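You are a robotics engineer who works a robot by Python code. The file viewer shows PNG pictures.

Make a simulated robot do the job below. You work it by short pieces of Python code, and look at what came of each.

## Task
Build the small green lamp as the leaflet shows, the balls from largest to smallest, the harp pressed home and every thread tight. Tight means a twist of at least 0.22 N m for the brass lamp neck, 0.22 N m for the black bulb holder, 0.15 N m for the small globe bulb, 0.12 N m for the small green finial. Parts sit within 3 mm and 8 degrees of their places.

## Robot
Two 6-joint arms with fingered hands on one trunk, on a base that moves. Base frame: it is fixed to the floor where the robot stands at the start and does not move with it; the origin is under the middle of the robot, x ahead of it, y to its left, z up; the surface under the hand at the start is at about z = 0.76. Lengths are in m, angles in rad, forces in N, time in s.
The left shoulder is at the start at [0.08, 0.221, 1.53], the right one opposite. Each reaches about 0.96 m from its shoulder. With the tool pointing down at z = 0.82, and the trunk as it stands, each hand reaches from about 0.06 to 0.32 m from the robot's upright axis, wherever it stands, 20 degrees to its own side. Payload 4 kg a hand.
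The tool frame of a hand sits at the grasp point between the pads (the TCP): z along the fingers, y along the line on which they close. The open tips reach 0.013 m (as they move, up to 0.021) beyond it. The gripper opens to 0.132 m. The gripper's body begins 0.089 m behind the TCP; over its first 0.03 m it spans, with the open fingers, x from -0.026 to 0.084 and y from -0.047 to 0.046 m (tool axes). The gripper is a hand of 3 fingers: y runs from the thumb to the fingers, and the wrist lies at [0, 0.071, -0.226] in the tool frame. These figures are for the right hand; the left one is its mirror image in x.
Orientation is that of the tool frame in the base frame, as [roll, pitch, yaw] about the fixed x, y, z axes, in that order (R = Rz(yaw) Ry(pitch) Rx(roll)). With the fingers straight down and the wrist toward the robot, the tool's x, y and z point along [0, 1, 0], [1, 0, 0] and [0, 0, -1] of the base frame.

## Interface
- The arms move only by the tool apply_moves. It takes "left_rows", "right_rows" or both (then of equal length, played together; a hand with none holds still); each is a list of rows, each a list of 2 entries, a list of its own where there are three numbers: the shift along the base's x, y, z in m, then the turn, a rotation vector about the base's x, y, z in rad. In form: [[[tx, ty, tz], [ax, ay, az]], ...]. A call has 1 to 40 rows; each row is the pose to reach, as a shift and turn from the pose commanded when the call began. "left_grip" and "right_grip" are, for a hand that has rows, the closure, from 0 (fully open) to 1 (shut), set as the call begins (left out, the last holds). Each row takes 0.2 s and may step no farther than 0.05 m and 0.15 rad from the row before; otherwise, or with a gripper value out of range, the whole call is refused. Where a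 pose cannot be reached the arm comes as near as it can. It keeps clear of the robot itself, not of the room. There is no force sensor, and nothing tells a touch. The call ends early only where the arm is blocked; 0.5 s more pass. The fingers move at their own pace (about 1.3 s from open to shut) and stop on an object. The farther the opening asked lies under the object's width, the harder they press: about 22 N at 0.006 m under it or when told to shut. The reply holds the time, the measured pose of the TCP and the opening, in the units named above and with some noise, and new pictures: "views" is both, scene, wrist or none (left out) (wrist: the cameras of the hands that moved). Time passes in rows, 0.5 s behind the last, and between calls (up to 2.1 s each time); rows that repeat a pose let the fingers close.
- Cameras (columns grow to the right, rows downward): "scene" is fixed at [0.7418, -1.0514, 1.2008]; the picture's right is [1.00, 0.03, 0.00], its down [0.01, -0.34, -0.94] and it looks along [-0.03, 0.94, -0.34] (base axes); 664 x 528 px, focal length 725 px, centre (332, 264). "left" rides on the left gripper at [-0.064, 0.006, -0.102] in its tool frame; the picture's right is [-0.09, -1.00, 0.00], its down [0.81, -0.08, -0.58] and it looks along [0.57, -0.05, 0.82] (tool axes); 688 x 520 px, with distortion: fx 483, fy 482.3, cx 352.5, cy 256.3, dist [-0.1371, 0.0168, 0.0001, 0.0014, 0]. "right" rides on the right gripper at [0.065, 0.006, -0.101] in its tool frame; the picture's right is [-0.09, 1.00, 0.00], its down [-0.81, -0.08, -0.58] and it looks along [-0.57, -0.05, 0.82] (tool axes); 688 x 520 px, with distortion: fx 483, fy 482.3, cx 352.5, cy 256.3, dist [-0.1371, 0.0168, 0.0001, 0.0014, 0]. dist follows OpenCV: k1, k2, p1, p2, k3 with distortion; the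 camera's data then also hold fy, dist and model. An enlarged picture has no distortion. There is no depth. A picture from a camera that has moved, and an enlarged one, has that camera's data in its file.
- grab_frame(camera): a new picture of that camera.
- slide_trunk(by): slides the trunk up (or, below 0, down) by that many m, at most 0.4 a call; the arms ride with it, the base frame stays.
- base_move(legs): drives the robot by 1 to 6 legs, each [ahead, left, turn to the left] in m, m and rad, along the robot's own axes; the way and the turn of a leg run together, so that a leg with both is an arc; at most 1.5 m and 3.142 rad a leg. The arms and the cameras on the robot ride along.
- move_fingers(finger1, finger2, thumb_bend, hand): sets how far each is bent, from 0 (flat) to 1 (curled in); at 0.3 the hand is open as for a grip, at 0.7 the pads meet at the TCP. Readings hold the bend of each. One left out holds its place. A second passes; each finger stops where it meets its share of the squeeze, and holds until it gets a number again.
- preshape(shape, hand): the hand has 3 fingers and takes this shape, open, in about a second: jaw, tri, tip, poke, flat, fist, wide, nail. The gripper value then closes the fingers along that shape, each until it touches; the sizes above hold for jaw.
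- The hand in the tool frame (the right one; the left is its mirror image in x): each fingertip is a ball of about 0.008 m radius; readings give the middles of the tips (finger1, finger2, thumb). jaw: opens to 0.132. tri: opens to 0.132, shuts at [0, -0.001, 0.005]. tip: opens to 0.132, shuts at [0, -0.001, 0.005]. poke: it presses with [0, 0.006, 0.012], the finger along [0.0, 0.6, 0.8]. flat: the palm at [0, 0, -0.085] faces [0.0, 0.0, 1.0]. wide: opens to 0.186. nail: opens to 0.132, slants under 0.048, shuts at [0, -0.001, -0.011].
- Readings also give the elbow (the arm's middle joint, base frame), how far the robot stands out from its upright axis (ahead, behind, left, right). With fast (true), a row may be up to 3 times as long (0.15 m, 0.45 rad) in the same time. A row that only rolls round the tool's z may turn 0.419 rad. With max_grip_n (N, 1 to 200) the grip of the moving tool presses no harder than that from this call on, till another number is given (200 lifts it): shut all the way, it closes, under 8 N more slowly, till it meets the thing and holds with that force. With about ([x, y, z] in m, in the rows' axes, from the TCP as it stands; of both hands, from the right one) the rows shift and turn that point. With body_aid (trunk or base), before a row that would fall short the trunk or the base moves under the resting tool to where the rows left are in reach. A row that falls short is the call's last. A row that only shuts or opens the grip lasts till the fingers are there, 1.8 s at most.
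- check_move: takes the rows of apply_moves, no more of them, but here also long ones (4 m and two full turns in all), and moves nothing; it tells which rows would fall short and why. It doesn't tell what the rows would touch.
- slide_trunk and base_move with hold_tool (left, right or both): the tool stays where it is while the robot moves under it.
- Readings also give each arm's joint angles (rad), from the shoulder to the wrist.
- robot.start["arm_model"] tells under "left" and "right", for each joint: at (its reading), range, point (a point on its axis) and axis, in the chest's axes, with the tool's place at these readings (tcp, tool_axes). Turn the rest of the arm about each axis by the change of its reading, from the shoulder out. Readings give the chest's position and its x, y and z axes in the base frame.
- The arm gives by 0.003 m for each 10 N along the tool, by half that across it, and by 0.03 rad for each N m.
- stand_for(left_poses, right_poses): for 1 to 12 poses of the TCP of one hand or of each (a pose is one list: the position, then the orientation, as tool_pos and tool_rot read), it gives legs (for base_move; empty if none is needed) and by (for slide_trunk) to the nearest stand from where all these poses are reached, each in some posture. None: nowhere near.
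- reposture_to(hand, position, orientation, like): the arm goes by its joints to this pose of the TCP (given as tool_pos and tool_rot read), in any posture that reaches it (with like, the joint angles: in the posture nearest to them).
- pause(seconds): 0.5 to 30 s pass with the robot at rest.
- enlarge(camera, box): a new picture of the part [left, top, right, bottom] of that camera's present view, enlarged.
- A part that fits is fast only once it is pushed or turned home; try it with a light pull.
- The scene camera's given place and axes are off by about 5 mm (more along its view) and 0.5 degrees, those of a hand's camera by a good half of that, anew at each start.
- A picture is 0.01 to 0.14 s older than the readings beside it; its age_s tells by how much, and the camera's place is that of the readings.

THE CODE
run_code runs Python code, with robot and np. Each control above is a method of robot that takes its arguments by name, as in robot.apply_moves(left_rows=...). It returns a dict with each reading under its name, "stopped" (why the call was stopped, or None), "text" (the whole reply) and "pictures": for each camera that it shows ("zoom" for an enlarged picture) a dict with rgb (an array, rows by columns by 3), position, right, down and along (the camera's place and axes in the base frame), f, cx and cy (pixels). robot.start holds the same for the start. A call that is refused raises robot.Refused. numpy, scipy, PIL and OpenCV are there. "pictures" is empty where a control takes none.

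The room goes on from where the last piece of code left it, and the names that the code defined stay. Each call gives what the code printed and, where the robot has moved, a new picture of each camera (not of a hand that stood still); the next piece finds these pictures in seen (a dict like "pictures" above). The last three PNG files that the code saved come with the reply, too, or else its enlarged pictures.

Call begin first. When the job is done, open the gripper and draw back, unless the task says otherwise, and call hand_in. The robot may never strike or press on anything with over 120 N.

Request:
begin()

```text
The code runs in /workdir/runs/start0.
t: 0.0
left_tool_pos: [0.7283, 0.2203, 0.9999]
left_tool_rot: [2.643, 0.0, 1.571]
left_finger_gap: 0.1319
left_shape: jaw
left_bend: [0.3, 0.3, 0.3]
left_fingertips: [[-0.012, 0.0739, 0.0048], [0.0116, 0.0739, 0.0055], [0.0001, -0.0756, 0.0037]]
left_joint angles: [0.0, 0.639, 0.0, 0.991, 0.0, -1.826, 0.0]
left_elbow: [0.3338, 0.2213, 1.2502]
right_tool_pos: [0.6543, -0.1958, 0.9799]
right_tool_rot: [-3.14, -0.001, 1.571]
right_finger_gap: 0.132
right_shape: jaw
right_bend: [0.3, 0.3, 0.3]
right_fingertips: [[0.0117, 0.0734, 0.0048], [-0.012, 0.0739, 0.0054], [0.0, -0.0747, 0.0042]]
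right_joint angles: [-0.04, 0.902, 0.0, 0.426, 0.028, -2.023, 0.044]
right_elbow: [0.3961, -0.2044, 1.3265]
trunk travel left (down, up): [-0.782, 0.058]
robot x, y, heading: [0.0025, -0.0011, -0.001]
stands out: [0.807, 0.29, 0.293, 0.295]
chest position: [0.0052, 0.0002, 1.5295]
chest axes: [[1.0, 0.0, -0.0038], [0.0, 1.0, -0.0001], [0.0038, 0.0001, 1.0]]
at 0 s; pictures: scene, right, left
```

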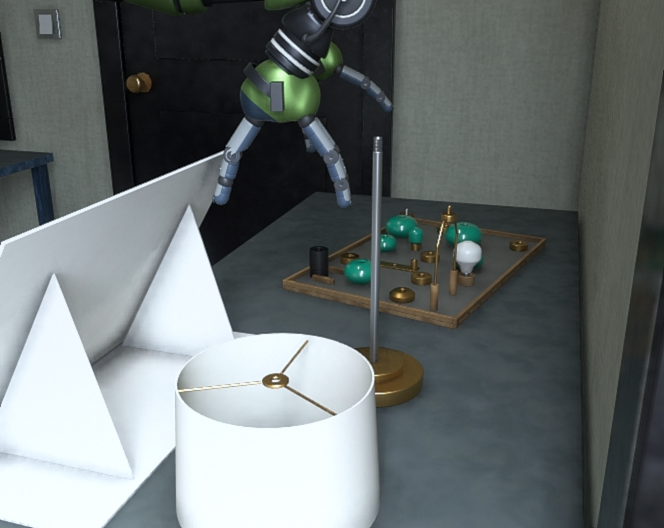

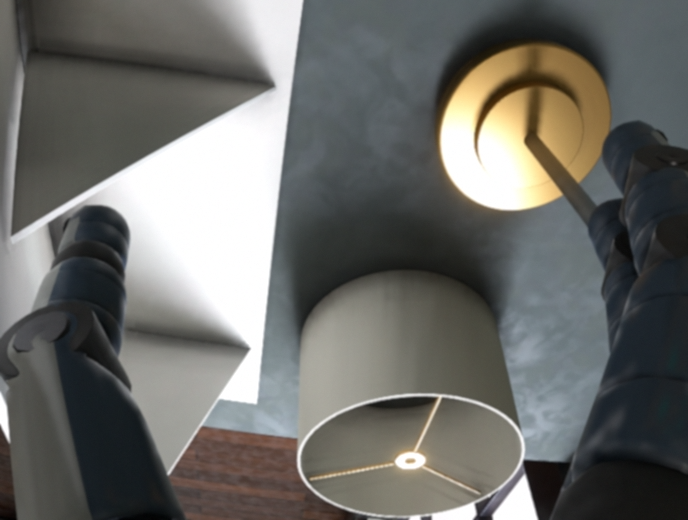

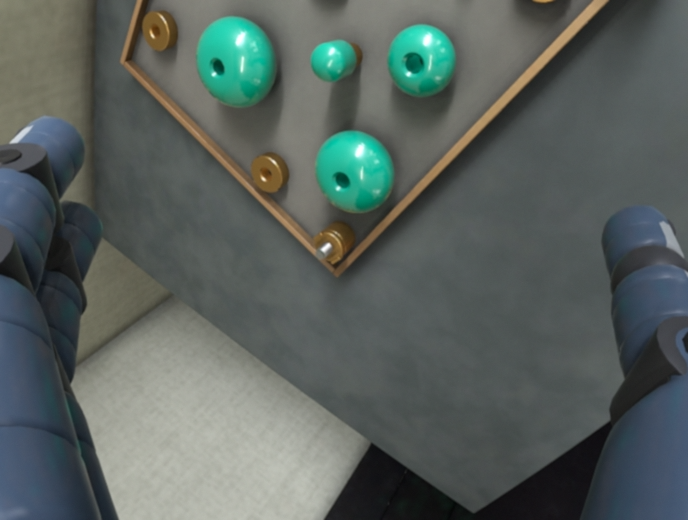

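```python
import json
print({k:(v if k not in('pictures',) else None) for k,v in robot.start.items() if k!='text'})
for c,p in robot.start['pictures'].items():
    print(c,{k:v for k,v in p.items() if k!='rgb'})
r=robot.enlarge(camera='scene',box=[270,180,560,340])
r=robot.enlarge(camera='scene',box=[300,120,460,420])
```

```text
{'stopped': None, 't': 0.0, 'left_tool_pos': [0.7283, 0.2203, 0.9999], 'left_tool_rot': [2.643, 0.0, 1.571], 'left_finger_gap': 0.1319, 'left_shape': 'jaw', 'left_bend': [0.3, 0.3, 0.3], 'left_fingertips': [[-0.012, 0.0739, 0.0048], [0.0116, 0.0739, 0.0055], [0.0001, -0.0756, 0.0037]], 'left_joint angles': [0.0, 0.639, 0.0, 0.991, 0.0, -1.826, 0.0], 'left_elbow': [0.3338, 0.2213, 1.2502], 'right_tool_pos': [0.6543, -0.1958, 0.9799], 'right_tool_rot': [-3.14, -0.001, 1.571], 'right_finger_gap': 0.132, 'right_shape': 'jaw', 'right_bend': [0.3, 0.3, 0.3], 'right_fingertips': [[0.0117, 0.0734, 0.0048], [-0.012, 0.0739, 0.0054], [0.0, -0.0747, 0.0042]], 'right_joint angles': [-0.04, 0.902, 0.0, 0.426, 0.028, -2.023, 0.044], 'right_elbow': [0.3961, -0.2044, 1.3265], 'trunk travel left (down, up)': [-0.782, 0.058], 'robot x, y, heading': [0.0025, -0.0011, -0.001], 'stands out': [0.807, 0.29, 0.293, 0.295], 'chest position': [0.0052, 0.0002, 1.5295], 'chest axes': [[1.0, 0.0, -0.0038], [0.0, 1.0, -0.0001], [0.0038, 0.0001, 1.0]], 'pictures': None, 'arm_model': {'left': {'at': [0.0, 0.63897, 0.0, 0.99082, 0.0, -1.82527, 0.0], 'range': [[-1.8675, 1.8675], [-1.15192, 2.16421], [0.0, 0.0], [0.03491, 2.56563], [-2.86234, 2.86234], [-2.00713, 2.00713], [-3.00197, 3.00197]], 'point': [[0.0737, 0.2207, 0.1041], [0.0741, 0.2207, 0.0004], [0.1416, 0.2207, -0.0896], [0.3293, 0.2207, -0.2769], [0.4409, 0.2207, -0.3079], [0.673, 0.2207, -0.2933], [0.6597, 0.2208, -0.362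]], 'axis': [[-0.0038, -0.0001, 1.0], [0.0, -1.0, -0.0001], [0.0, 0.0, 0.0], [0.0, -1.0, -0.0001], [-0.998, 0.0, -0.0629], [0.0, -1.0, -0.0001], [0.1904, -0.0001, 0.9817]], 'slides': [False, False, False, False, False, False, False], 'tcp': [0.7207, 0.2208, -0.5249], 'tool_axes': [[0.0, 1.0, 0.0001], [0.8744, -0.0001, 0.4852], [0.4852, 0.0001, -0.8744]]}, 'right': {'at': [-0.04049, 0.90268, 0.0, 0.42569, 0.0288, -2.02371, 0.04381], 'range': [[-1.8675, 1.8675], [-1.15192, 2.16421], [0.0, 0.0], [0.03491, 2.56563], [-2.86234, 2.86234], [-2.00713, 2.00713], [-3.00197, 3.00197]], 'point': [[0.0737, -0.2209, 0.104], [0.0741, -0.2209, 0.0004], [0.1626, -0.2174, -0.0689], [0.3925, -0.208, -0.2009], [0.4898, -0.2041, -0.2636], [0.7156, -0.195, -0.3186], [0.6709, -0.195, -0.3725]], 'axis': [[0.0038, 0.0001, -1.0], [0.0405, -0.9992, 0.0001], [0.0, 0.0, 0.0], [0.0405, -0.9992, 0.0001], [0.9709, 0.0393, -0.2363], [0.0337, -0.999, -0.0279], [-0.6381, 0.0, -0.7699]], 'slides': [False, False, False, False, False, False, False], 'tcp': [0.6462, -0.195, -0.5446], 'tool_axes': [[0.0, 1.0, 0.0], [1.0, 0.0, 0.0061], [0.0061, 0.0, -1.0]]}}}
scene {'position': array([ 0.7418, -1.0514,  1.2008]), 'right': array([0.9996, 0.0292, 0.    ]), 'down': array([ 0.0099, -0.339 , -0.9407]), 'along': array([-0.0275,  0.9403, -0.3392]), 'f': 725.3, 'cx': 332.0, 'cy': 264.0, 'age_s': 0.118}
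right {'position': array([ 0.6593, -0.1312,  1.0801]), 'right': array([ 0.9958, -0.0919, -0.0028]), 'down': array([-0.0736, -0.8152,  0.5745]), 'along': array([-0.0551, -0.5718, -0.8186]), 'f': 483.0, 'cx': 352.5, 'cy': 256.3, 'fy': 482.3, 'dist': array([-1.371e-01,  1.680e-02,  1.000e-04,  1.400e-03,  0.000e+00]), 'model': 'radial', 'age_s': 0.033}
left {'position': array([0.6852, 0.1569, 1.092 ]), 'right': array([-0.8739, -0.0931, -0.477 ]), 'down': array([-0.3419,  0.8155,  0.467 ]), 'along': array([ 0.3455,  0.5712, -0.7445]), 'f': 483.0, 'cx': 352.5, 'cy': 256.3, 'fy': 482.3, 'dist': array([-1.371e-01,  1.680e-02,  1.000e-04,  1.400e-03,  0.000e+00]), 'model': 'radial', 'age_s': 0.024}
at 0 s; pictures: 002_zoom.png, 003_zoom.png
```

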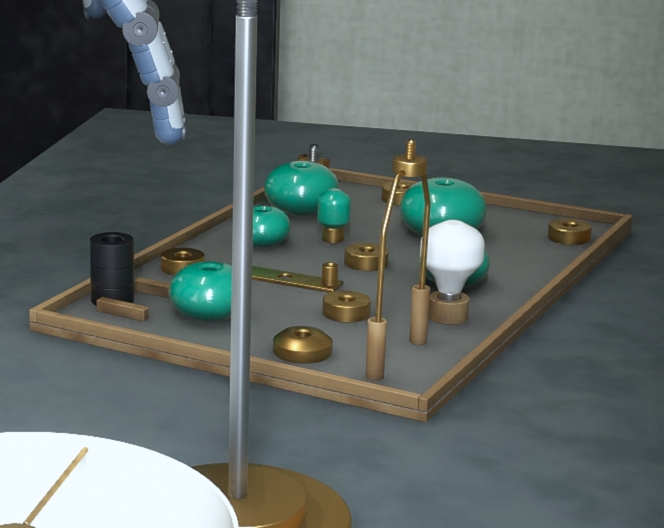

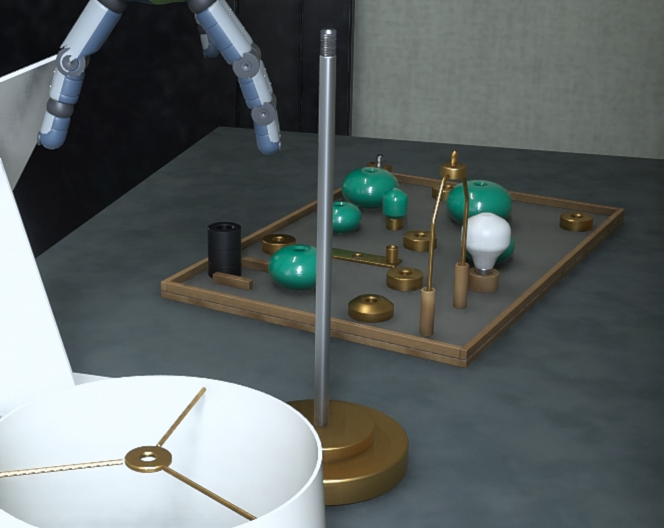

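```python
import cv2
from scipy.spatial.transform import Rotation as Rot
from PIL import Image
np.set_printoptions(precision=4,suppress=True,linewidth=160)
def ray(p,u,v):
    fx=p['f']; fy=p.get('fy',fx)
    if 'dist' in p and p['dist'] is not None:
        K=np.array([[fx,0,p['cx']],[0,fy,p['cy']],[0,0,1.]])
        xy=cv2.undistortPointsIter(np.array([[[u,v]]],float),K,np.array(p['dist'],float),None,None,(cv2.TERM_CRITERIA_COUNT|cv2.TERM_CRITERIA_EPS,50,1e-10))[0,0]
    else:
        xy=[(u-p['cx'])/fx,(v-p['cy'])/fy]
    d=np.array(p['along'])+xy[0]*np.array(p['right'])+xy[1]*np.array(p['down'])
    return np.array(p['position'],float),d/np.linalg.norm(d)
def onz(p,u,v,z):
    o,d=ray(p,u,v); return o+d*(z-o[2])/d[2]
def proj(p,P):
    P=np.atleast_2d(np.array(P,float))-np.array(p['position'])
    x=P@np.array(p['right']);y=P@np.array(p['down']);z=P@np.array(p['along'])
    x=x/z;y=y/z
    if 'dist' in p and p['dist'] is not None:
        k1,k2,p1,p2,k3=p['dist']; r2=x*x+y*y; s=1+k1*r2+k2*r2*r2+k3*r2**3
        x,y=x*s+2*p1*x*y+p2*(r2+2*x*x), y*s+p1*(r2+2*y*y)+2*p2*x*y
    return np.squeeze(np.stack([p['cx']+p['f']*x,p['cy']+p.get('fy',p['f'])*y],-1))
def tri(obs):
    A=np.zeros((3,3));b=np.zeros(3);rs=[]
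    for p,u,v in obs:
        o,d=ray(p,u,v);M=np.eye(3)-np.outer(d,d);A+=M;b+=M@o;rs.append((o,M))
    X=np.linalg.solve(A,b)
    return X,np.array([np.linalg.norm(M@(X-o)) for o,M in rs])
S0=robot.start['pictures']
sc=S0['scene'];R0=S0['right'];L0=S0['left']
print('rod foot',tri([(sc,374,361),(R0,531,137)]))
print('shade hub',tri([(sc,275,380),(R0,409,460)]))
print('tri foot1',tri([(sc,132,477),(R0,249,348)]))
print('tri foot2',tri([(sc,236,345),(R0,274,86)]))
print('tri top2',tri([(sc,190,206),(R0,12,240)]))
for uv in [(283,287),(455,327),(546,243),(315,192),(578,211),(108,524),(124,346)]:
    print(uv,onz(sc,*uv,0.76))
print('tray corner L',onz(L0,337,276,0.772),onz(L0,122,63,0.772))
print('table',onz(L0,474,512,0.76),onz(L0,100,240,0.76),onz(L0,608,425,0.76))
print('table R',onz(R0,205,428,0.76),onz(R0,570,462,0.76),onz(R0,258,402,0.76),onz(R0,303,0,0.76))
```

```text
rod foot (array([ 0.7669, -0.253 ,  0.7856]), array([0.0033, 0.0033]))
shade hub (array([ 0.6717, -0.4659,  0.8764]), array([0.0009, 0.0009]))
tri foot1 (array([ 0.5279, -0.454 ,  0.7586]), array([0.0016, 0.0016]))
tri foot2 (array([ 0.5978, -0.2078,  0.7829]), array([0.0051, 0.0051]))
tri top2 (array([ 0.5443, -0.1969,  0.9648]), array([0.0021, 0.0021]))
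(283, 287) [0.6287 0.0566 0.76  ]
(455, 327) [ 0.8914 -0.0923  0.76  ]
(546, 243) [1.1193 0.3033 0.76  ]
(315, 192) [0.6487 0.6939 0.76  ]
(578, 211) [1.2484 0.5376 0.76  ]
(108, 524) [ 0.525  -0.5237  0.76  ]
(124, 346) [ 0.4321 -0.1673  0.76  ]
tray corner L [0.8472 0.4307 0.772 ] [1.1117 0.2807 0.772 ]
table [0.644  0.7017 0.76  ] [1.2384 0.5502 0.76  ] [0.578  0.4821 0.76  ]
table R [ 0.4499 -0.576   0.76  ] [ 0.8792 -0.6923  0.76  ] [ 0.5213 -0.5328  0.76  ] [ 0.6252 -0.162   0.76  ]
at 0 s; pictures: none, as the robot has not moved
```

```python
from scipy.optimize import least_squares
AM=robot.start['arm_model']
ST=dict(robot.start)
def upd(r):
    for k,v in r.items():
        if k not in('pictures','text'): ST[k]=v
    return r
def Rm(rpy): return Rot.from_euler('xyz',rpy).as_matrix()
def rv(v): return Rot.from_rotvec(v).as_matrix()
def Rz(a): return rv([0,0,a])
JI=[0,1,3,4,5,6]
def fk_chest(h,q,pts=False):
    m=AM[h];R=np.eye(3);t=np.zeros(3);P=[]
    for i in JI:
        a=np.array(m['axis'][i]);a=a/np.linalg.norm(a);p=np.array(m['point'][i])
        P.append(R@p+t)
        Ri=rv(a*(q[i]-m['at'][i]));ti=p-Ri@p
        t=R@ti+t;R=R@Ri
    T=np.array(m['tool_axes']).T
    if pts: return R@np.array(m['tcp'])+t,R@T,np.array(P)
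    return R@np.array(m['tcp'])+t,R@T
def chest(): return np.array(ST['chest position']),np.array(ST['chest axes']).T
def fk(h,q,ch=None,pts=False):
    c,C=ch or chest();o=fk_chest(h,q,pts)
    if pts: return c+C@o[0],C@o[1],c+o[2]@C.T
    return c+C@o[0],C@o[1]
def ik(h,p,R,q0=None,ch=None):
    m=AM[h];q0=np.array(ST[h+'_joint angles'] if q0 is None else q0,float)
    lo=np.array([m['range'][i][0] for i in JI])+0.02;hi=np.array([m['range'][i][1] for i in JI])-0.02
    def f(x):
        q=np.zeros(7);q[JI]=x;pp,RR=fk(h,q,ch)
        return np.r_[pp-p,0.3*Rot.from_matrix(RR@R.T).as_rotvec()]
    s=least_squares(f,np.clip(q0[JI],lo+1e-6,hi-1e-6),bounds=(lo,hi),xtol=1e-6,ftol=1e-8,max_nfev=60)
    q=np.zeros(7);q[JI]=s.x
    return q,np.linalg.norm(s.fun)
for h in('left','right'):
    print(fk(h,ST[h+'_joint angles'],pts=True),ST[h+'_tool_pos'],Rm(ST[h+'_tool_rot']))
RD=np.array([[0,1,0],[1,0,0],[0,0,-1.]]).T
def Rdown(yaw,tilt=0):
    # yaw about base z from the standard; tilt>0: fingers lean away from the wrist's side (about tool x)
    return Rz(yaw)@RD@rv([-tilt,0,0])
print(Rdown(0,0.5))
for yaw in np.radians([-90,-60,-30,0,30,60,75,90,120]):
    print(np.degrees(yaw),ik('right',np.array([0.33,-0.28,1.12]),Rdown(yaw)),ik('left',np.array([0.33,-0.2,1.12]),Rdown(-yaw)))
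```

```text
(array([0.7238, 0.2209, 1.0019]), array([[ 0.    ,  0.8765,  0.4814],
       [ 1.    , -0.0001,  0.    ],
       [ 0.    ,  0.4814, -0.8765]]), array([[0.0793, 0.2209, 1.6333],
       [0.0793, 0.2209, 1.5296],
       [0.3335, 0.2209, 1.2513],
       [0.4449, 0.2209, 1.2199],
       [0.6771, 0.2209, 1.2337],
       [0.6635, 0.221 , 1.1651]])) [0.7283, 0.2203, 0.9999] [[-0.0002  0.8783  0.4782]
 [ 1.      0.0002  0.0001]
 [ 0.      0.4782 -0.8783]]
(array([ 0.6492, -0.1953,  0.9821]), array([[ 0.0005,  1.    ,  0.0027],
       [ 1.    , -0.0005, -0.001 ],
       [-0.001 ,  0.0027, -1.    ]]), array([[ 0.0793, -0.2207,  1.6332],
       [ 0.0793, -0.2207,  1.5296],
       [ 0.3968, -0.208 ,  1.3269],
       [ 0.4938, -0.2041,  1.2638],
       [ 0.7194, -0.1952,  1.2079],
       [ 0.6745, -0.1952,  1.1541]])) [0.6543, -0.1958, 0.9799] [[-0.0002  1.     -0.0016]
 [ 1.      0.0002  0.001 ]
 [ 0.001  -0.0016 -1.    ]]
[[ 0.      0.8776  0.4794]
 [ 1.      0.      0.    ]
 [ 0.      0.4794 -0.8776]]
-90.0 (array([ 0.4715,  0.9918,  0.    ,  0.0549,  0.6464, -1.9871,  1.1069]), np.float64(0.30247707587859596)) (array([-0.9496,  0.2542,  0.    ,  1.9417,  0.3835, -1.5953,  2.65  ]), np.float64(1.3252818469823671e-09))
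-59.99999999999999 (array([ 0.3382,  0.9649,  0.    ,  0.0549,  0.451 , -1.9871,  0.7687]), np.float64(0.2915989051043228)) (array([-0.899 ,  0.3219,  0.    ,  1.8421,  0.6623, -1.8058,  2.2256]), np.float64(6.157970710239788e-15))
-29.999999999999996 (array([ 0.2551,  0.9342,  0.    ,  0.0549,  0.1796, -1.9871,  0.3084]), np.float64(0.2921794074160245)) (array([-0.9013,  0.3801,  0.    ,  1.7073,  0.7925, -1.9871,  1.8269]), np.float64(0.025512238718579643))
0.0 (array([ 0.2147,  0.9318,  0.    ,  0.0549, -0.144 , -1.9871, -0.2475]), np.float64(0.2923968866802976)) (array([-0.9662,  0.3846,  0.    ,  1.5635,  0.7172, -1.9871,  1.3749]), np.float64(0.10816262828042768))
29.999999999999996 (array([ 0.1384,  0.9611,  0.    ,  0.0549, -0.4242, -1.9871, -0.7233]), np.float64(0.2913181153496205)) (array([-0.9873,  1.19  ,  0.    ,  0.0549,  0.3165, -1.9871,  0.5172]), np.float64(0.11656827713678615))
59.99999999999999 (array([ 0.0095,  0.9894,  0.    ,  0.0549, -0.6275, -1.9871, -1.0729]), np.float64(0.3003532690825152)) (array([-1.0347,  1.176 ,  0.    ,  0.0549, -0.0088, -1.9871, -0.0144]), np.float64(0.12112157009455463))
75.0 (array([ 0.0748, -0.307 ,  0.    ,  2.4551, -0.7672, -1.9871, -1.8088]), np.float64(0.05938482653257828)) (array([-1.056 ,  1.1805,  0.    ,  0.0549, -0.1769, -1.9871, -0.2883]), np.float64(0.1193356771093811))
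90.0 (array([ 0.0015, -0.2675,  0.    ,  2.4764, -0.7822, -1.9871, -2.0024]), np.float64(0.026196402514729464)) (array([-1.0831,  1.1912,  0.    ,  0.0549, -0.3316, -1.9871, -0.5422]), np.float64(0.11630156956215178))
119.99999999999999 (array([-0.0103, -0.2972,  0.    ,  2.5456, -0.6149, -1.8091, -2.3699]), np.float64(0.0013307702209250899)) (array([-1.105 ,  0.3842,  0.    ,  1.5711, -0.7257, -1.9871, -1.4005]), np.float64(0.10395428691672022))
at 0 s; pictures: none, as the robot has not moved
```

```python
CAMP={'right':np.array([0.065,0.006,-0.101]),'left':np.array([-0.064,0.006,-0.102])}
CAMR={}
for h in('left','right'):
    p=S0[h];Rt=Rm(robot.start[h+'_tool_rot']);Rc=np.array([p['right'],p['down'],p['along']]).T
    CAMR[h]=Rt.T@Rc;print(h,CAMR[h].T,Rt.T@(p['position']-np.array(robot.start[h+'_tool_pos'])))
def cam_pose(h,cpos,target,roll):
    a=np.array(target,float)-cpos;a/=np.linalg.norm(a)
    r=np.cross(a,[0,0,1.]);r/=np.linalg.norm(r);d=np.cross(a,r)
    Rc=np.array([r,d,a]).T@Rz(roll)
    Rt=Rc@np.linalg.inv(CAMR[h]);Rt=Rot.from_matrix(Rt).as_matrix()
    return np.array(cpos)-Rt@CAMP[h],Rt
rng=np.random.default_rng(0)
def ik_multi(h,p,R,n=6,ch=None):
    m=AM[h];out=[]
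    seeds=[np.array(ST[h+'_joint angles'])]+[np.array([0,0.3,0,1.5,a,b,c]) for a,b,c in[(0,-1,0),(0,-1,2.2),(0,-1,-2.2),(2,1,0),(-2,1,0),(0,1,0),(2,1,-2),(-2,1,2)]]
    for s in seeds:
        q,e=ik(h,p,R,s,ch)
        if e<2e-3 and not any(np.abs(q-o).max()<0.05 for o in out): out.append(q)
    return out
for roll in np.radians(np.arange(-180,180,30)):
    p,R=cam_pose('right',np.array([0.21,-0.27,1.15]),[0.46,-0.33,0.88],roll)
    print(round(np.degrees(roll)),p,R[:,2],ik_multi('right',p,R))
```

```text
left [[-0.0929 -0.9956  0.001 ]
 [ 0.8156 -0.0768 -0.5736]
 [ 0.5711 -0.0525  0.8191]] [-0.0634  0.0062 -0.1015]
right [[-0.0921  0.9958  0.0011]
 [-0.8146 -0.0747 -0.5752]
 [-0.5726 -0.0539  0.8181]] [ 0.0647  0.0049 -0.1001]
-180 [ 0.2873 -0.2884  1.0597] [ 0.1438 -0.0333 -0.989 ] [array([-0.0533, -0.4898,  0.    ,  2.4692, -0.771 , -1.8901, -1.6075]), array([-0.0527, -0.4899,  0.    ,  2.4692,  2.3707,  1.8897,  1.5337])]
-150 [ 0.2883 -0.2863  1.0602] [ 0.2655  0.233  -0.9355] [array([ 0.3228, -0.4563,  0.    ,  2.4881, -0.4013, -1.9871, -1.4767]), array([ 0.3233, -0.4563,  0.    ,  2.4881,  2.7403,  1.9871,  1.6644])]
-120 [ 0.29   -0.2849  1.0614] [ 0.4631  0.4017 -0.7901] []
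-90 [ 0.2918 -0.2848  1.0631] [ 0.6836  0.4274 -0.5916] []
-60 [ 0.2932 -0.2859  1.0647] [ 0.8679  0.3034 -0.3934] []
-30 [ 0.294  -0.2879  1.0658] [ 0.9666  0.0627 -0.2486] []
0 [ 0.2939 -0.2903  1.0662] [ 0.9533 -0.23   -0.1958] []
30 [ 0.2928 -0.2924  1.0657] [ 0.8316 -0.4963 -0.2493] [array([-0.8804, -1.0263,  0.    ,  2.0899,  1.1153,  0.8621,  1.0353]), array([-0.8772, -1.0262,  0.    ,  2.0895, -2.0293, -0.8597, -2.1042])]
60 [ 0.2912 -0.2937  1.0645] [ 0.634  -0.665  -0.3948] [array([ 1.8475, -1.1148,  0.    ,  2.1228,  1.5923, -1.6104,  0.1592]), array([-1.2555, -0.8693,  0.    ,  2.1235,  1.516 ,  1.5263,  1.0399]), array([-1.2571, -0.8692,  0.    ,  2.1232, -1.6251, -1.5278, -2.1015])]
90 [ 0.2894 -0.2939  1.0629] [ 0.4135 -0.6907 -0.5932] [array([-0.958 , -0.7418,  0.    ,  2.1982, -1.5299, -1.5927, -1.9545]), array([-0.9572, -0.7419,  0.    ,  2.1985,  1.6117,  1.592 ,  1.1868])]
120 [ 0.2879 -0.2928  1.0613] [ 0.2292 -0.5667 -0.7914] [array([-0.6937, -0.6365,  0.    ,  2.2977, -1.3447, -1.6923, -1.8305]), array([-0.6931, -0.6367,  0.    ,  2.2979,  1.7969,  1.6918,  1.3108])]
150 [ 0.2872 -0.2908  1.0601] [ 0.1305 -0.326  -0.9363] [array([-0.3968, -0.5525,  0.    ,  2.3975, -1.0906, -1.79  , -1.7186]), array([-0.3962, -0.5526,  0.    ,  2.3976,  2.0511,  1.7896,  1.4226])]
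at 0 s; pictures: none, as the robot has not moved
```

```python
from scipy.spatial.transform import Slerp
def cur(h): return np.array(ST[h+'_tool_pos']),Rm(ST[h+'_tool_rot'])
def rows_for(h,wps,step=0.03,astep=0.12,start=None):
    p0,R0_=start or cur(h);rows=[];pp,RR=p0,R0_
    for p,R in wps:
        p=np.array(p,float);R=RR if R is None else R
        w=Rot.from_matrix(R@RR.T).as_rotvec()
        n=max(1,int(np.ceil(max(np.linalg.norm(p-pp)/step,np.linalg.norm(w)/astep))))
        for i in range(1,n+1):
            pi=pp+(p-pp)*i/n;Ri=rv(w*i/n)@RR
            rows.append([(pi-p0).tolist(),Rot.from_matrix(Ri@R0_.T).as_rotvec().tolist()])
        pp,RR=p,R
    return rows
def show(h):
    print(h,'pos',np.array(ST[h+'_tool_pos']),'rot',np.array(ST[h+'_tool_rot']),'gap',ST[h+'_finger_gap'],'q',np.array(ST[h+'_joint angles']),'t',ST['t'])
def go(h,wps,step=0.03,astep=0.12,check=True,quiet=False,**kw):
    rows=rows_for(h,wps,step,astep)
    assert len(rows)<=40,len(rows)
    if 'grip' in kw: kw[h+'_grip']=kw.pop('grip')
    r=upd(robot.apply_moves(**{h+'_rows':rows},**kw))
    if r['stopped']: print('STOPPED',r['stopped'])
    if not quiet: show(h)
    return r
r=upd(robot.slide_trunk(by=0.05));show('right');print(r['text'][:300])
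p,R=cur('right')
pv,Rv=cam_pose('right',np.array([0.21,-0.27,1.15]),[0.46,-0.33,0.88],np.pi)
wps=[(p+[0.0,0.01,0.05],Rdown(0,0.15)),([0.62,-0.19,1.14],Rdown(0,0.45)),([0.42,-0.25,1.12],Rdown(0.8,0.7)),(pv,Rv)]
rows=rows_for('right',wps);print(len(rows))
c=robot.check_move(right_rows=rows);print(c['text'])
```

```text
right pos [ 0.6545 -0.1941  1.0294] rot [-3.138 -0.001  1.571] gap 0.132 q [-0.04   0.908  0.     0.415  0.03  -2.021  0.044] t 1.4
t: 1.4
left_tool_pos: [0.7269, 0.2215, 1.0496]
left_tool_rot: [2.645, 0.0, 1.572]
left_finger_gap: 0.1319
left_shape: jaw
left_bend: [0.3, 0.3, 0.3]
left_fingertips: [[-0.012, 0.0739, 0.0048], [0.0116, 0.0739, 0.0055], [0.0001, -0.0756, 0.0037]]
left_joint angles: [0.0, 0.639, 0.0, 0.991, 0.0, -1.82
20
right hand would fall short: row 1, 2, 3, 4, 5, 6, 7, 8, 9, 10, 11, 12, 13, 14, 15, 16, 17, 18, 19, 20 (row 1: joint 5 at its end (1 is at the shoulder); short by 0.025 m and 0.07 rad; another posture of the arm reaches the last pose; with body_aid the robot looks for a place from which the rows are in reach)
right fingertips at the last pose, as now bent (base frame): [[0.283, -0.215, 1.055], [0.306, -0.218, 1.058], [0.273, -0.364, 1.059]]
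at 1 s; pictures: scene, right, left
```

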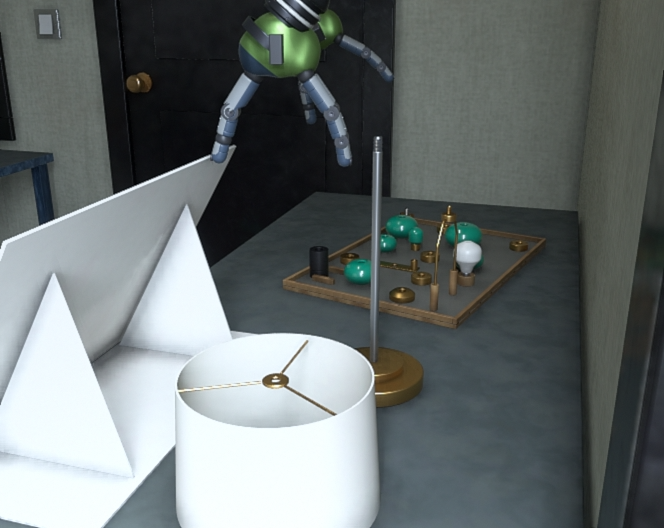

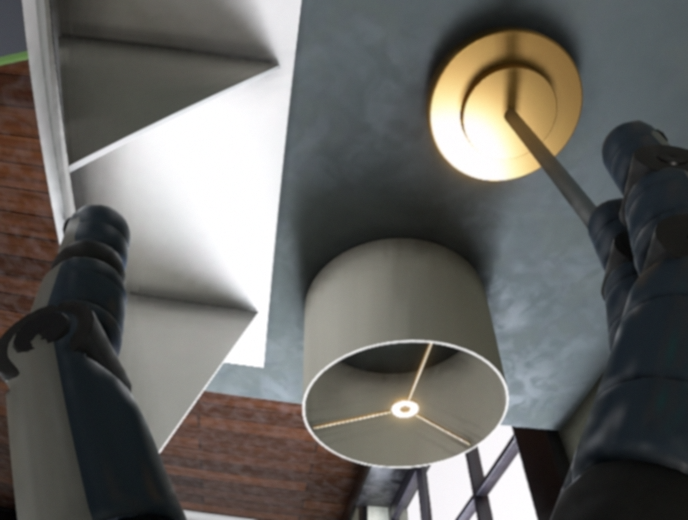

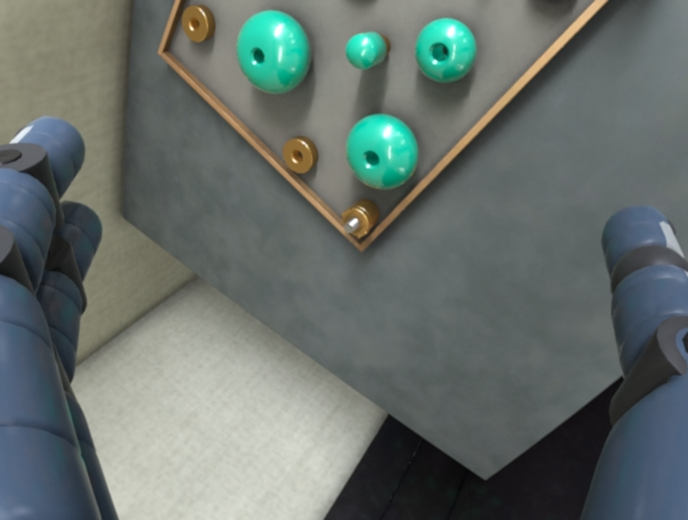

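```python
a=S0['scene']['rgb'];b=seen['scene']['rgb']
im=np.hstack([a[100:400,100:320],b[100:400,100:320]])
Image.fromarray(im).resize((1320,900),Image.LANCZOS).save('cmp.png')
z=robot.enlarge(camera='scene',box=[170,100,290,200])['pictures']['zoom']
Image.fromarray(z['rgb']).save('z1.png')
print(proj(seen['scene'],[0.6545-0.075,-0.194,1.025]))
print(onz(R0,274,86,0.763),onz(seen['right'],278,65,0.763),onz(R0,249,348,0.763),onz(seen['right'],256,311,0.763))
print(tri([(seen['scene'],186,204),(seen['right'],70,170)]))
```

```text
[217.6606 158.2517]
[ 0.5993 -0.2123  0.763 ] [ 0.5977 -0.2098  0.763 ] [ 0.5314 -0.4489  0.763 ] [ 0.5322 -0.447   0.763 ]
(array([ 0.5407, -0.1955,  0.9663]), array([0.0036, 0.0036]))
at 1 s; pictures: cmp.png, z1.png
```

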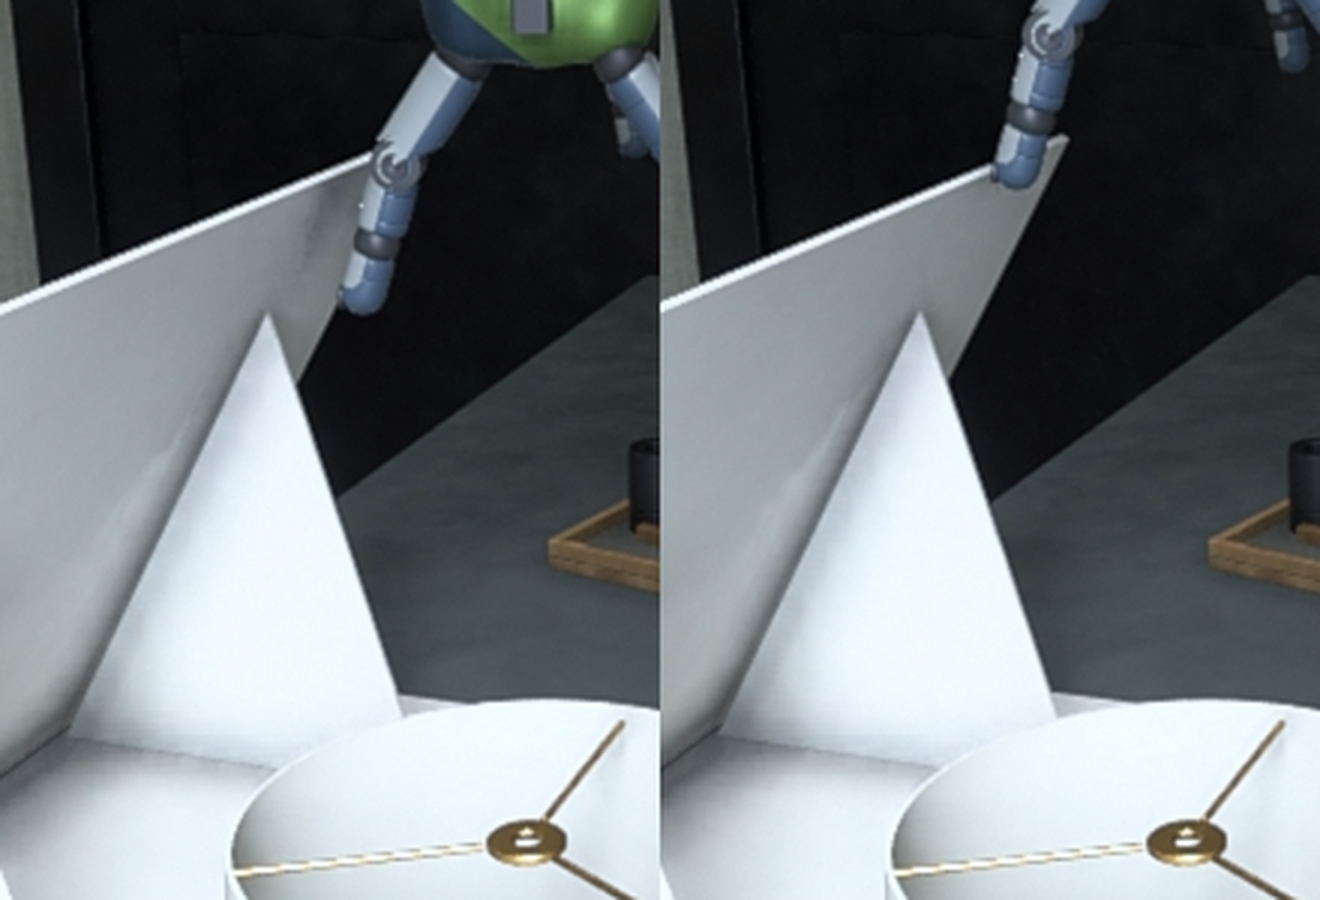

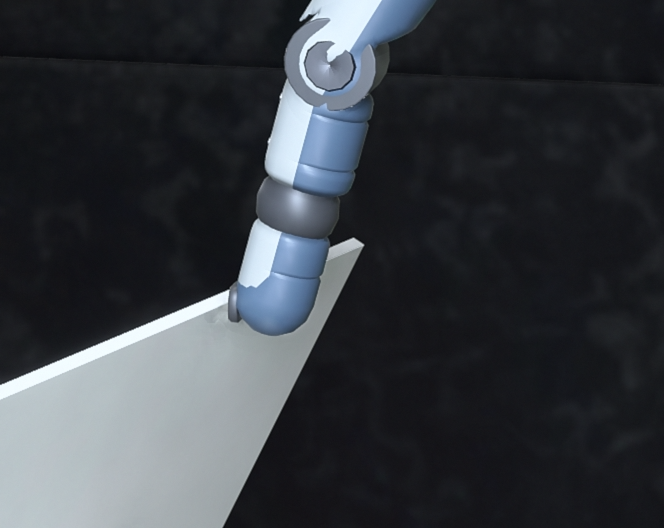

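```python
r=upd(robot.apply_moves(right_rows=[[[0.004,0,0],[0,0,0]]]*5,right_grip=0.75));show('right')
print(ST['right_fingertips'])
def qpath(h,qs,step=0.035,astep=0.12):
    q=np.array(ST[h+'_joint angles'],float);out=[]
    for qt in qs:
        qt=np.array(qt,float)
        for n in range(1,200):
            L=[fk(h,q+(qt-q)*i/n) for i in range(n+1)]
            if all(np.linalg.norm(L[i+1][0]-L[i][0])<=step and Rot.from_matrix(L[i+1][1]@L[i][1].T).magnitude()<=astep for i in range(n)) and np.abs(qt-q).max()/n<0.25: break
        out+=[q+(qt-q)*i/n for i in range(1,n+1)];q=qt
    return out
q=np.array(ST['right_joint angles'])
q1,e=ik('right',np.array([0.68,-0.17,1.13]),Rdown(0,0.5));print(q1,e)
pv,Rv=cam_pose('right',np.array([0.2,-0.27,1.18]),[0.46,-0.33,0.9],np.pi)
q3=ik_multi('right',pv,Rv);print(pv,q3)
q2,e=ik('right',np.array([0.45,-0.25,1.17]),Rdown(0.6,0.9));print(q2,e)
for qq in qpath('right',[q1,q2,q3[0]]): print(fk('right',qq)[0],fk('right',qq)[1][:,2])
```

```text
right pos [ 0.6592 -0.1945  1.0296] rot [-3.138 -0.001  1.571] gap 0.0381 q [-0.04   1.023  0.     0.183  0.026 -1.902  0.04 ] t 3.1
[[0.0118, 0.0261, 0.0039], [-0.0125, 0.0259, 0.0034], [0.0, -0.0251, 0.0024]]
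[-0.0937  0.5152  0.      1.3506  0.0191 -1.9871  0.1028] 0.03713222632470974
[ 0.2775 -0.2878  1.0898] [array([-0.0623, -0.542 ,  0.    ,  2.4414, -0.7546, -1.8321, -1.5493]), array([-0.0617, -0.5421,  0.    ,  2.4414,  2.3872,  1.8317,  1.5918])]
[ 0.5044  1.0093  0.      0.0549  0.3157 -1.5478 -1.4934] 0.3013994410701532
[ 0.6806 -0.1897  1.0337] [ 0.1163 -0.0047 -0.9932]
[ 0.698  -0.1836  1.0422] [ 0.2294 -0.0058 -0.9733]
[ 0.7066 -0.1778  1.0574] [ 0.3394 -0.0046 -0.9406]
[ 0.7062 -0.1725  1.0789] [ 0.4449 -0.0015 -0.8956]
[ 0.6968 -0.1681  1.1061] [ 0.5444  0.0033 -0.8389]
[ 0.7081 -0.1818  1.0899] [ 0.5132  0.0911 -0.8535]
[ 0.7153 -0.1968  1.0755] [ 0.479   0.1802 -0.8591]
[ 0.7187 -0.2127  1.0633] [ 0.4434  0.2695 -0.8548]
[ 0.7184 -0.2295  1.0534] [ 0.408   0.3576 -0.8401]
[ 0.7146 -0.2467  1.0459] [ 0.3739  0.4432 -0.8148]
[ 0.7075 -0.2643  1.0409] [ 0.3423  0.5247 -0.7794]
[ 0.6972 -0.282   1.0382] [ 0.314   0.6011 -0.735 ]
[ 0.6839 -0.2995  1.0378] [ 0.2892  0.6712 -0.6826]
[ 0.6679 -0.3166  1.0397] [ 0.2682  0.7341 -0.6239]
[ 0.6494 -0.333   1.0435] [ 0.2507  0.7893 -0.5605]
[ 0.6284 -0.3485  1.0491] [ 0.2364  0.8366 -0.4943]
[ 0.6229 -0.3398  1.0285] [ 0.1937  0.8236 -0.5331]
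[ 0.6159 -0.3313  1.0094] [ 0.154   0.8058 -0.5719]
[ 0.6076 -0.3229  0.9919] [ 0.1175  0.7832 -0.6106]
[ 0.5979 -0.3148  0.9761] [ 0.0845  0.7564 -0.6486]
[ 0.5869 -0.3071  0.9622] [ 0.0553  0.7256 -0.6859]
[ 0.5747 -0.2999  0.9503] [ 0.03    0.6912 -0.722 ]
[ 0.5613 -0.2932  0.9406] [ 0.0088  0.6536 -0.7568]
[ 0.5469 -0.2871  0.9332] [-0.0082  0.6132 -0.7899]
[ 0.5314 -0.2816  0.928 ] [-0.0209  0.5704 -0.8211]
[ 0.5149 -0.2769  0.9253] [-0.0295  0.5257 -0.8502]
[ 0.4976 -0.2729  0.9251] [-0.0338  0.4793 -0.877 ]
[ 0.4795 -0.2698  0.9275] [-0.0341  0.4318 -0.9014]
[ 0.4608 -0.2675  0.9324] [-0.0304  0.3835 -0.9231]
[ 0.4414 -0.2661  0.9398] [-0.0229  0.3348 -0.9421]
[ 0.4216 -0.2656  0.9499] [-0.0117  0.286  -0.9582]
[ 0.4013 -0.266   0.9626] [ 0.0027  0.2375 -0.9714]
[ 0.3808 -0.2673  0.9778] [ 0.0203  0.1896 -0.9817]
[ 0.3601 -0.2696  0.9954] [ 0.0407  0.1426 -0.989 ]
[ 0.3393 -0.2728  1.0156] [ 0.0636  0.0967 -0.9933]
[ 0.3185 -0.2769  1.0381] [ 0.0888  0.0521 -0.9947]
[ 0.2979 -0.2819  1.0628] [ 0.1158  0.0091 -0.9933]
[ 0.2775 -0.2878  1.0898] [ 0.1445 -0.0322 -0.989 ]
at 3 s; pictures: scene, right
```

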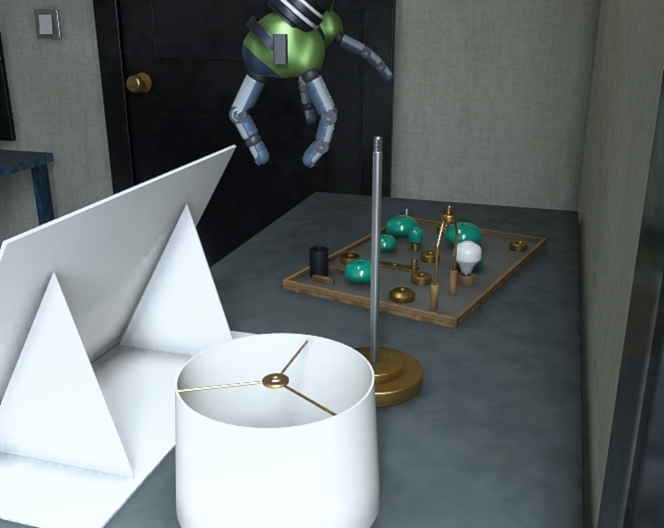

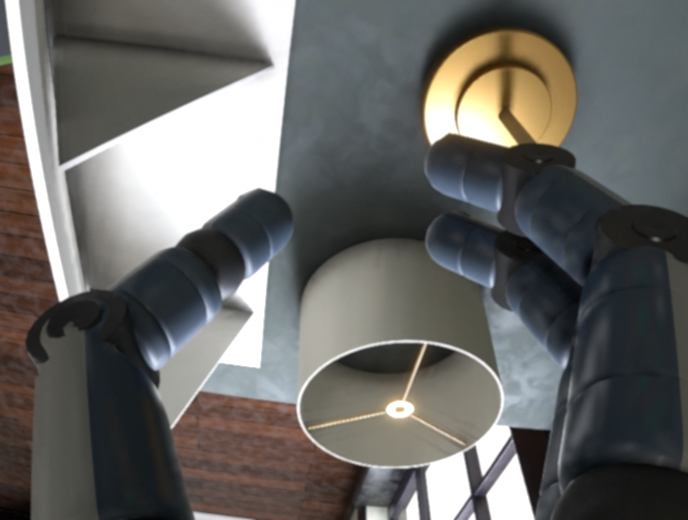

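```python
def rodr(a,t):
    K=np.array([[0,-a[2],a[1]],[a[2],0,-a[0]],[-a[1],a[0],0]]);return np.eye(3)+np.sin(t)*K+(1-np.cos(t))*K@K
G={}
for h in('left','right'):
    m=AM[h];ax=[np.array(m['axis'][i])/np.linalg.norm(m['axis'][i]) for i in JI];pt=[np.array(m['point'][i]) for i in JI]
    T=Rot.from_matrix(np.array(m['tool_axes']).T).as_matrix()
    G[h]=dict(ax=ax,pt=pt,at=np.array(m['at'])[JI],T=T,tcp=np.array(m['tcp']),w=T.T@(pt[4]-np.array(m['tcp'])),lo=np.array([m['range'][i][0] for i in JI]),hi=np.array([m['range'][i][1] for i in JI]))
    print(h,G[h]['w'],T.T@ax[5])
def fk_chest(h,q,pts=False):
    g=G[h];R=np.eye(3);t=np.zeros(3);P=[];d=np.array(q)[JI]-g['at']
    for i in range(6):
        p=g['pt'][i];P.append(R@p+t);Ri=rodr(g['ax'][i],d[i]);t=R@(p-Ri@p)+t;R=R@Ri
    return (R@g['tcp']+t,R@g['T'],np.array(P)) if pts else (R@g['tcp']+t,R@g['T'])
def ang_about(a,u,v):
    u=u-a*(a@u);v=v-a*(a@v);return np.arctan2(a@np.cross(u,v),u@v)
def wrap(a): return (a+np.pi)%(2*np.pi)-np.pi
def aik(h,p,R,ch=None,lim=True):
    c,C=ch or chest();g=G[h];p=C.T@(np.array(p)-c);R=C.T@R
    W=p+R@g['w'];ax,pt=g['ax'],g['pt']
    d1=ang_about(ax[0],pt[4]-pt[0],W-pt[0]);R1=rodr(ax[0],d1)
    W1=R1.T@(W-pt[0])+pt[0]
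    a=ax[1];pl=lambda v:v-a*(a@v)
    u=pl(pt[2]-pt[1]);v=pl(pt[4]-pt[2]);w=pl(W1-pt[1])
    L1,L2,D=np.linalg.norm(u),np.linalg.norm(v),np.linalg.norm(w)
    cc=(D*D-L1*L1-L2*L2)/(2*L1*L2)
    if abs(cc)>1: return []
    d3=np.arccos(cc)-ang_about(a,u,v);R3=rodr(ax[2],d3)
    d2=ang_about(a,u+R3@v,w);Ra=R1@rodr(a,d2)@R3
    M=Ra.T@R@g['T'].T
    w1,w2,w3=ax[3],ax[4],ax[5];vv=M@w3;k=w1@w2
    al=(k*(w2@w3)-w1@vv)/(k*k-1);be=(k*(w1@vv)-w2@w3)/(k*k-1);cr=np.cross(w1,w2)
    g2=(1-al*al-be*be-2*al*be*k)/(cr@cr);out=[]
    for s in(1,-1):
        z=al*w1+be*w2+s*np.sqrt(max(g2,0))*cr
        d5=ang_about(w2,w3,z);d4=ang_about(w1,z,vv)
        N=(rodr(w1,d4)@rodr(w2,d5)).T@M;d6=ang_about(w3,w2,N@w2)
        x=wrap(g['at']+np.array([d1,d2,d3,d4,d5,d6]))
        q=np.zeros(7);q[JI]=x
        if not lim or margin(h,q)>0: out.append(q)
    return out
def margin(h,q):
    x=np.array(q)[JI];return min((x-G[h]['lo']).min(),(G[h]['hi']-x).min())
print(aik('right',*fk('right',ST['right_joint angles']),lim=False),aik('left',*fk('left',ST['left_joint angles'])))
TU=np.array([0.961,-0.277,0]);TV=np.array([0.277,0.961,0])
def seg(a,b,r0,r1,n): return [(np.array(a)+(np.array(b)-np.array(a))*t,r0+(r1-r0)*t) for t in np.linspace(0,1,n)]
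def hand_spheres(h,gap):
    s=1 if h=='right' else -1;g=gap/2+0.008;kn=max(0.04,0.035+0.4*g*0.9)
    L=[]
    for x in(0.013,-0.013): L+=seg([x,g,0.005],[x,kn,-0.04],0.009,0.013,4)+seg([x,kn,-0.04],[x,0.03,-0.09],0.013,0.014,4)
    L+=seg([0,-g,0.004],[0,-kn,-0.04],0.009,0.014,4)+seg([0,-kn,-0.04],[0,-0.03,-0.09],0.014,0.014,4)
    L+=[(np.array([0,0,-0.118]),0.047),(np.array([s*0.066,0.0,-0.11]),0.025)]+seg([0,0.015,-0.16],[0,0.071,-0.226],0.043,0.055,4)
    return np.array([l[0] for l in L]),np.array([l[1] for l in L])
def body(h,q,gap=0.132,ch=None):
    p,R,P=fk(h,q,ch,True);c,r=hand_spheres(h,gap)
    A=seg(P[4],P[2],0.05,0.06,7)+seg(P[2],P[1],0.06,0.065,6)
    return np.vstack([p+c@R.T,[a[0] for a in A]]),np.r_[r,[a[1] for a in A]]
CYL={'rod':[0.767,-0.253,0.03,1.045],'base':[0.767,-0.253,0.06,0.79],'shade':[0.672,-0.466,0.09,0.885],'harp':[0.89,-0.02,0.045,0.91]}
def dist_world(c,r,skip=()):
    u=c@TU;v=c@TV;z=c[:,2];D={}
    def box(u0,u1,v0,v1,z1): return np.sqrt(np.maximum(np.maximum(u0-u,u-u1),0)**2+np.maximum(np.maximum(v0-v,v-v1),0)**2+np.maximum(z-z1,0)**2)-r
    D['table']=box(0.42,1.04,-0.45,0.86,0.76);D['wall']=1.04-u-r
    D['board']=np.min([box(0.43+0.18*t,0.62,-0.42,0.045,0.76+0.275*min(1,t+0.125)) for t in np.linspace(0,1,9)],0)
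    for k,(x,y,rr,zt) in CYL.items():
        D[k]=np.sqrt(np.maximum(np.hypot(c[:,0]-x,c[:,1]-y)-rr,0)**2+np.maximum(z-zt,0)**2)-r
    b=min(((d.min(),k) for k,d in D.items() if k not in skip));return round(float(b[0]),3),b[1]
def clear(h,q,gap=0.132,ch=None,skip=()): return dist_world(*body(h,q,gap,ch),skip)
qs=[[-0.1,0.6,0,1.2,0,-1.85,0],[-0.1,0.25,0,1.95,0,-1.85,-0.2],[-0.08,-0.25,0,2.35,-0.4,-1.85,-0.9],q3[0]]
for qq in qpath('right',qs): print(fk('right',qq)[0],clear('right',qq,0.04))
print(onz(seen['scene'],235,146,1.025)@np.array([TU,TV]).T,onz(seen['scene'],3,243,1.025)@np.array([TU,TV]).T)
```

```text
left [-0.0001  0.0707 -0.2257] [ 0.      0.6428 -0.766 ]
right [ 0.      0.0708 -0.2256] [ 0.     -0.6428  0.766 ]
[array([-0.04  ,  0.9971,  0.    ,  0.2373,  0.0263, -1.9304,  0.0408]), array([-0.04  ,  0.9971,  0.    ,  0.2373, -3.1153,  1.9304, -3.1009])] [array([ 0.    ,  0.639 ,  0.    ,  0.9949, -0.    , -1.831 , -0.    ])]
[ 0.6809 -0.1891  1.0334] (0.033, 'rod')
[ 0.7027 -0.1822  1.0395] (0.029, 'rod')
[ 0.7199 -0.1751  1.0503] (0.031, 'rod')
[ 0.7322 -0.1681  1.0655] (0.043, 'rod')
[ 0.7393 -0.1613  1.085 ] (0.062, 'rod')
[ 0.741  -0.1549  1.1084] (0.079, 'rod')
[ 0.7346 -0.1525  1.1232] (0.089, 'rod')
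[ 0.7255 -0.1504  1.1397] (0.103, 'rod')
[ 0.7136 -0.1486  1.1578] (0.113, 'board')
[ 0.699  -0.147   1.1773] (0.123, 'board')
[ 0.6818 -0.1457  1.1982] (0.136, 'board')
[ 0.6619 -0.1447  1.2204] (0.153, 'board')
[ 0.6389 -0.1525  1.2058] (0.138, 'board')
[ 0.6148 -0.1604  1.1924] (0.124, 'board')
[ 0.5898 -0.1686  1.1801] (0.112, 'board')
[ 0.5638 -0.177   1.169 ] (0.102, 'board')
[ 0.537  -0.1857  1.1594] (0.096, 'board')
[ 0.5094 -0.1947  1.1511] (0.098, 'board')
[ 0.4812 -0.2041  1.1445] (0.106, 'board')
[ 0.4524 -0.2137  1.1394] (0.12, 'board')
[ 0.4297 -0.2231  1.1278] (0.129, 'board')
[ 0.4061 -0.2329  1.1174] (0.14, 'board')
[ 0.3817 -0.2432  1.1085] (0.152, 'board')
[ 0.3565 -0.2539  1.1011] (0.165, 'board')
[ 0.3306 -0.2649  1.0954] (0.179, 'board')
[ 0.3042 -0.2762  1.0916] (0.196, 'board')
[ 0.2775 -0.2878  1.0898] (0.213, 'board')
[0.597  0.0524] [ 0.5973 -0.3727]
at 3 s; pictures: none, as the robot has not moved
```

```python
def goq(h,qs,step=0.04,astep=0.13,minclear=0.01,skip=(),dry=False,**kw):
    Q=qpath(h,qs,step,astep);gap=ST[h+'_finger_gap']
    if 'grip' in kw:
        gap=max(gap,0.132*(1-kw['grip']));kw[h+'_grip']=kw.pop('grip')
    cl=min(clear(h,q,gap,skip=skip) for q in Q);print('rows',len(Q),'clear',cl,'margin',round(min(margin(h,q) for q in Q),3))
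    if dry: return
    assert cl[0]>=minclear
    while Q:
        p0,R0_=fk(h,ST[h+'_joint angles']);n=len(Q) if len(Q)<=40 else 30
        rows=[]
        for q in Q[:n]:
            p,R=fk(h,q);rows.append([(p-p0).tolist(),Rot.from_matrix(R@R0_.T).as_rotvec().tolist()])
        r=upd(robot.apply_moves(**{h+'_rows':rows},**kw));Q=Q[n:]
        if r['stopped']: print('STOPPED',r['stopped']);break
    show(h);return r
r=goq('right',qs)
r=upd(robot.apply_moves(right_rows=[[[0,0,0],[0,0,0]]]*3,right_grip=0.0))
```

```text
rows 25 clear (0.029, 'rod') margin 0.114
right pos [ 0.2764 -0.2899  1.0876] rot [-3.126  0.145  3.006] gap 0.0329 q [-0.049 -0.553  0.     2.442 -0.754 -1.819 -1.552] t 9.3
at 11 s; pictures: scene, right
```

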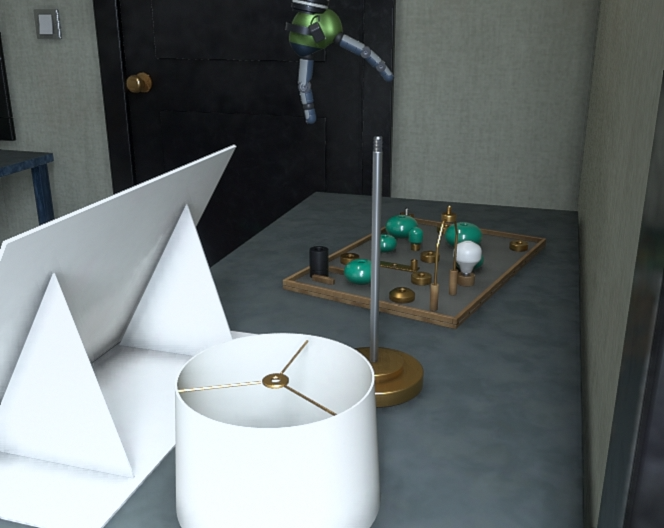

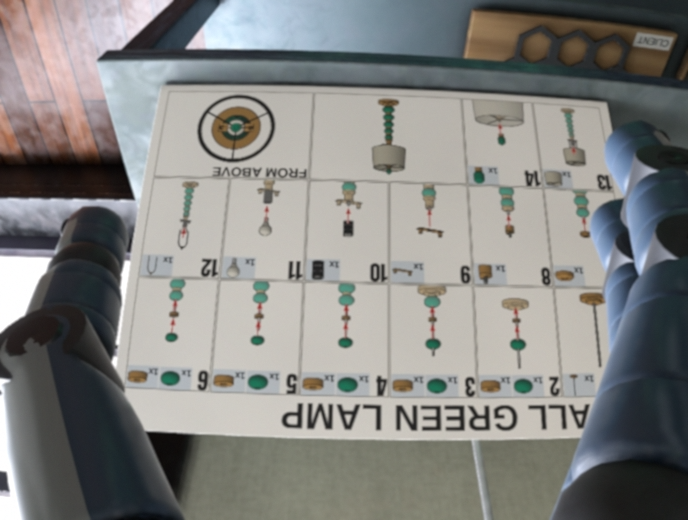

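```python
r=upd(robot.preshape(shape='wide',hand='right'))
def zoom(cam,box,name=None,rot=0):
    z=robot.enlarge(camera=cam,box=[int(round(b)) for b in box])['pictures']['zoom']
    if name: Image.fromarray(np.rot90(z['rgb'],rot)).save(name)
    return z
def mosaic(ims,name,cols=2):
    H=max(i.shape[0] for i in ims);W=max(i.shape[1] for i in ims);rows=(len(ims)+cols-1)//cols
    M=np.zeros((rows*H,cols*W,3),np.uint8)
    for k,i in enumerate(ims): M[k//cols*H:k//cols*H+i.shape[0],k%cols*W:k%cols*W+i.shape[1]]=i
    Image.fromarray(M).save(name)
B=[[470,270,650,410],[290,270,470,410],[115,270,295,410],[470,165,650,300],[290,165,470,300],[115,165,295,300],[455,75,625,200],[300,75,470,200],[150,75,320,200]]
Z=[np.rot90(zoom('right',b)['rgb'],2) for b in B]
mosaic(Z[:3],'l1.png',3);mosaic(Z[3:6],'l2.png',3);mosaic(Z[6:],'l3.png',3)
```

```text
at 12 s; pictures: scene, right
```

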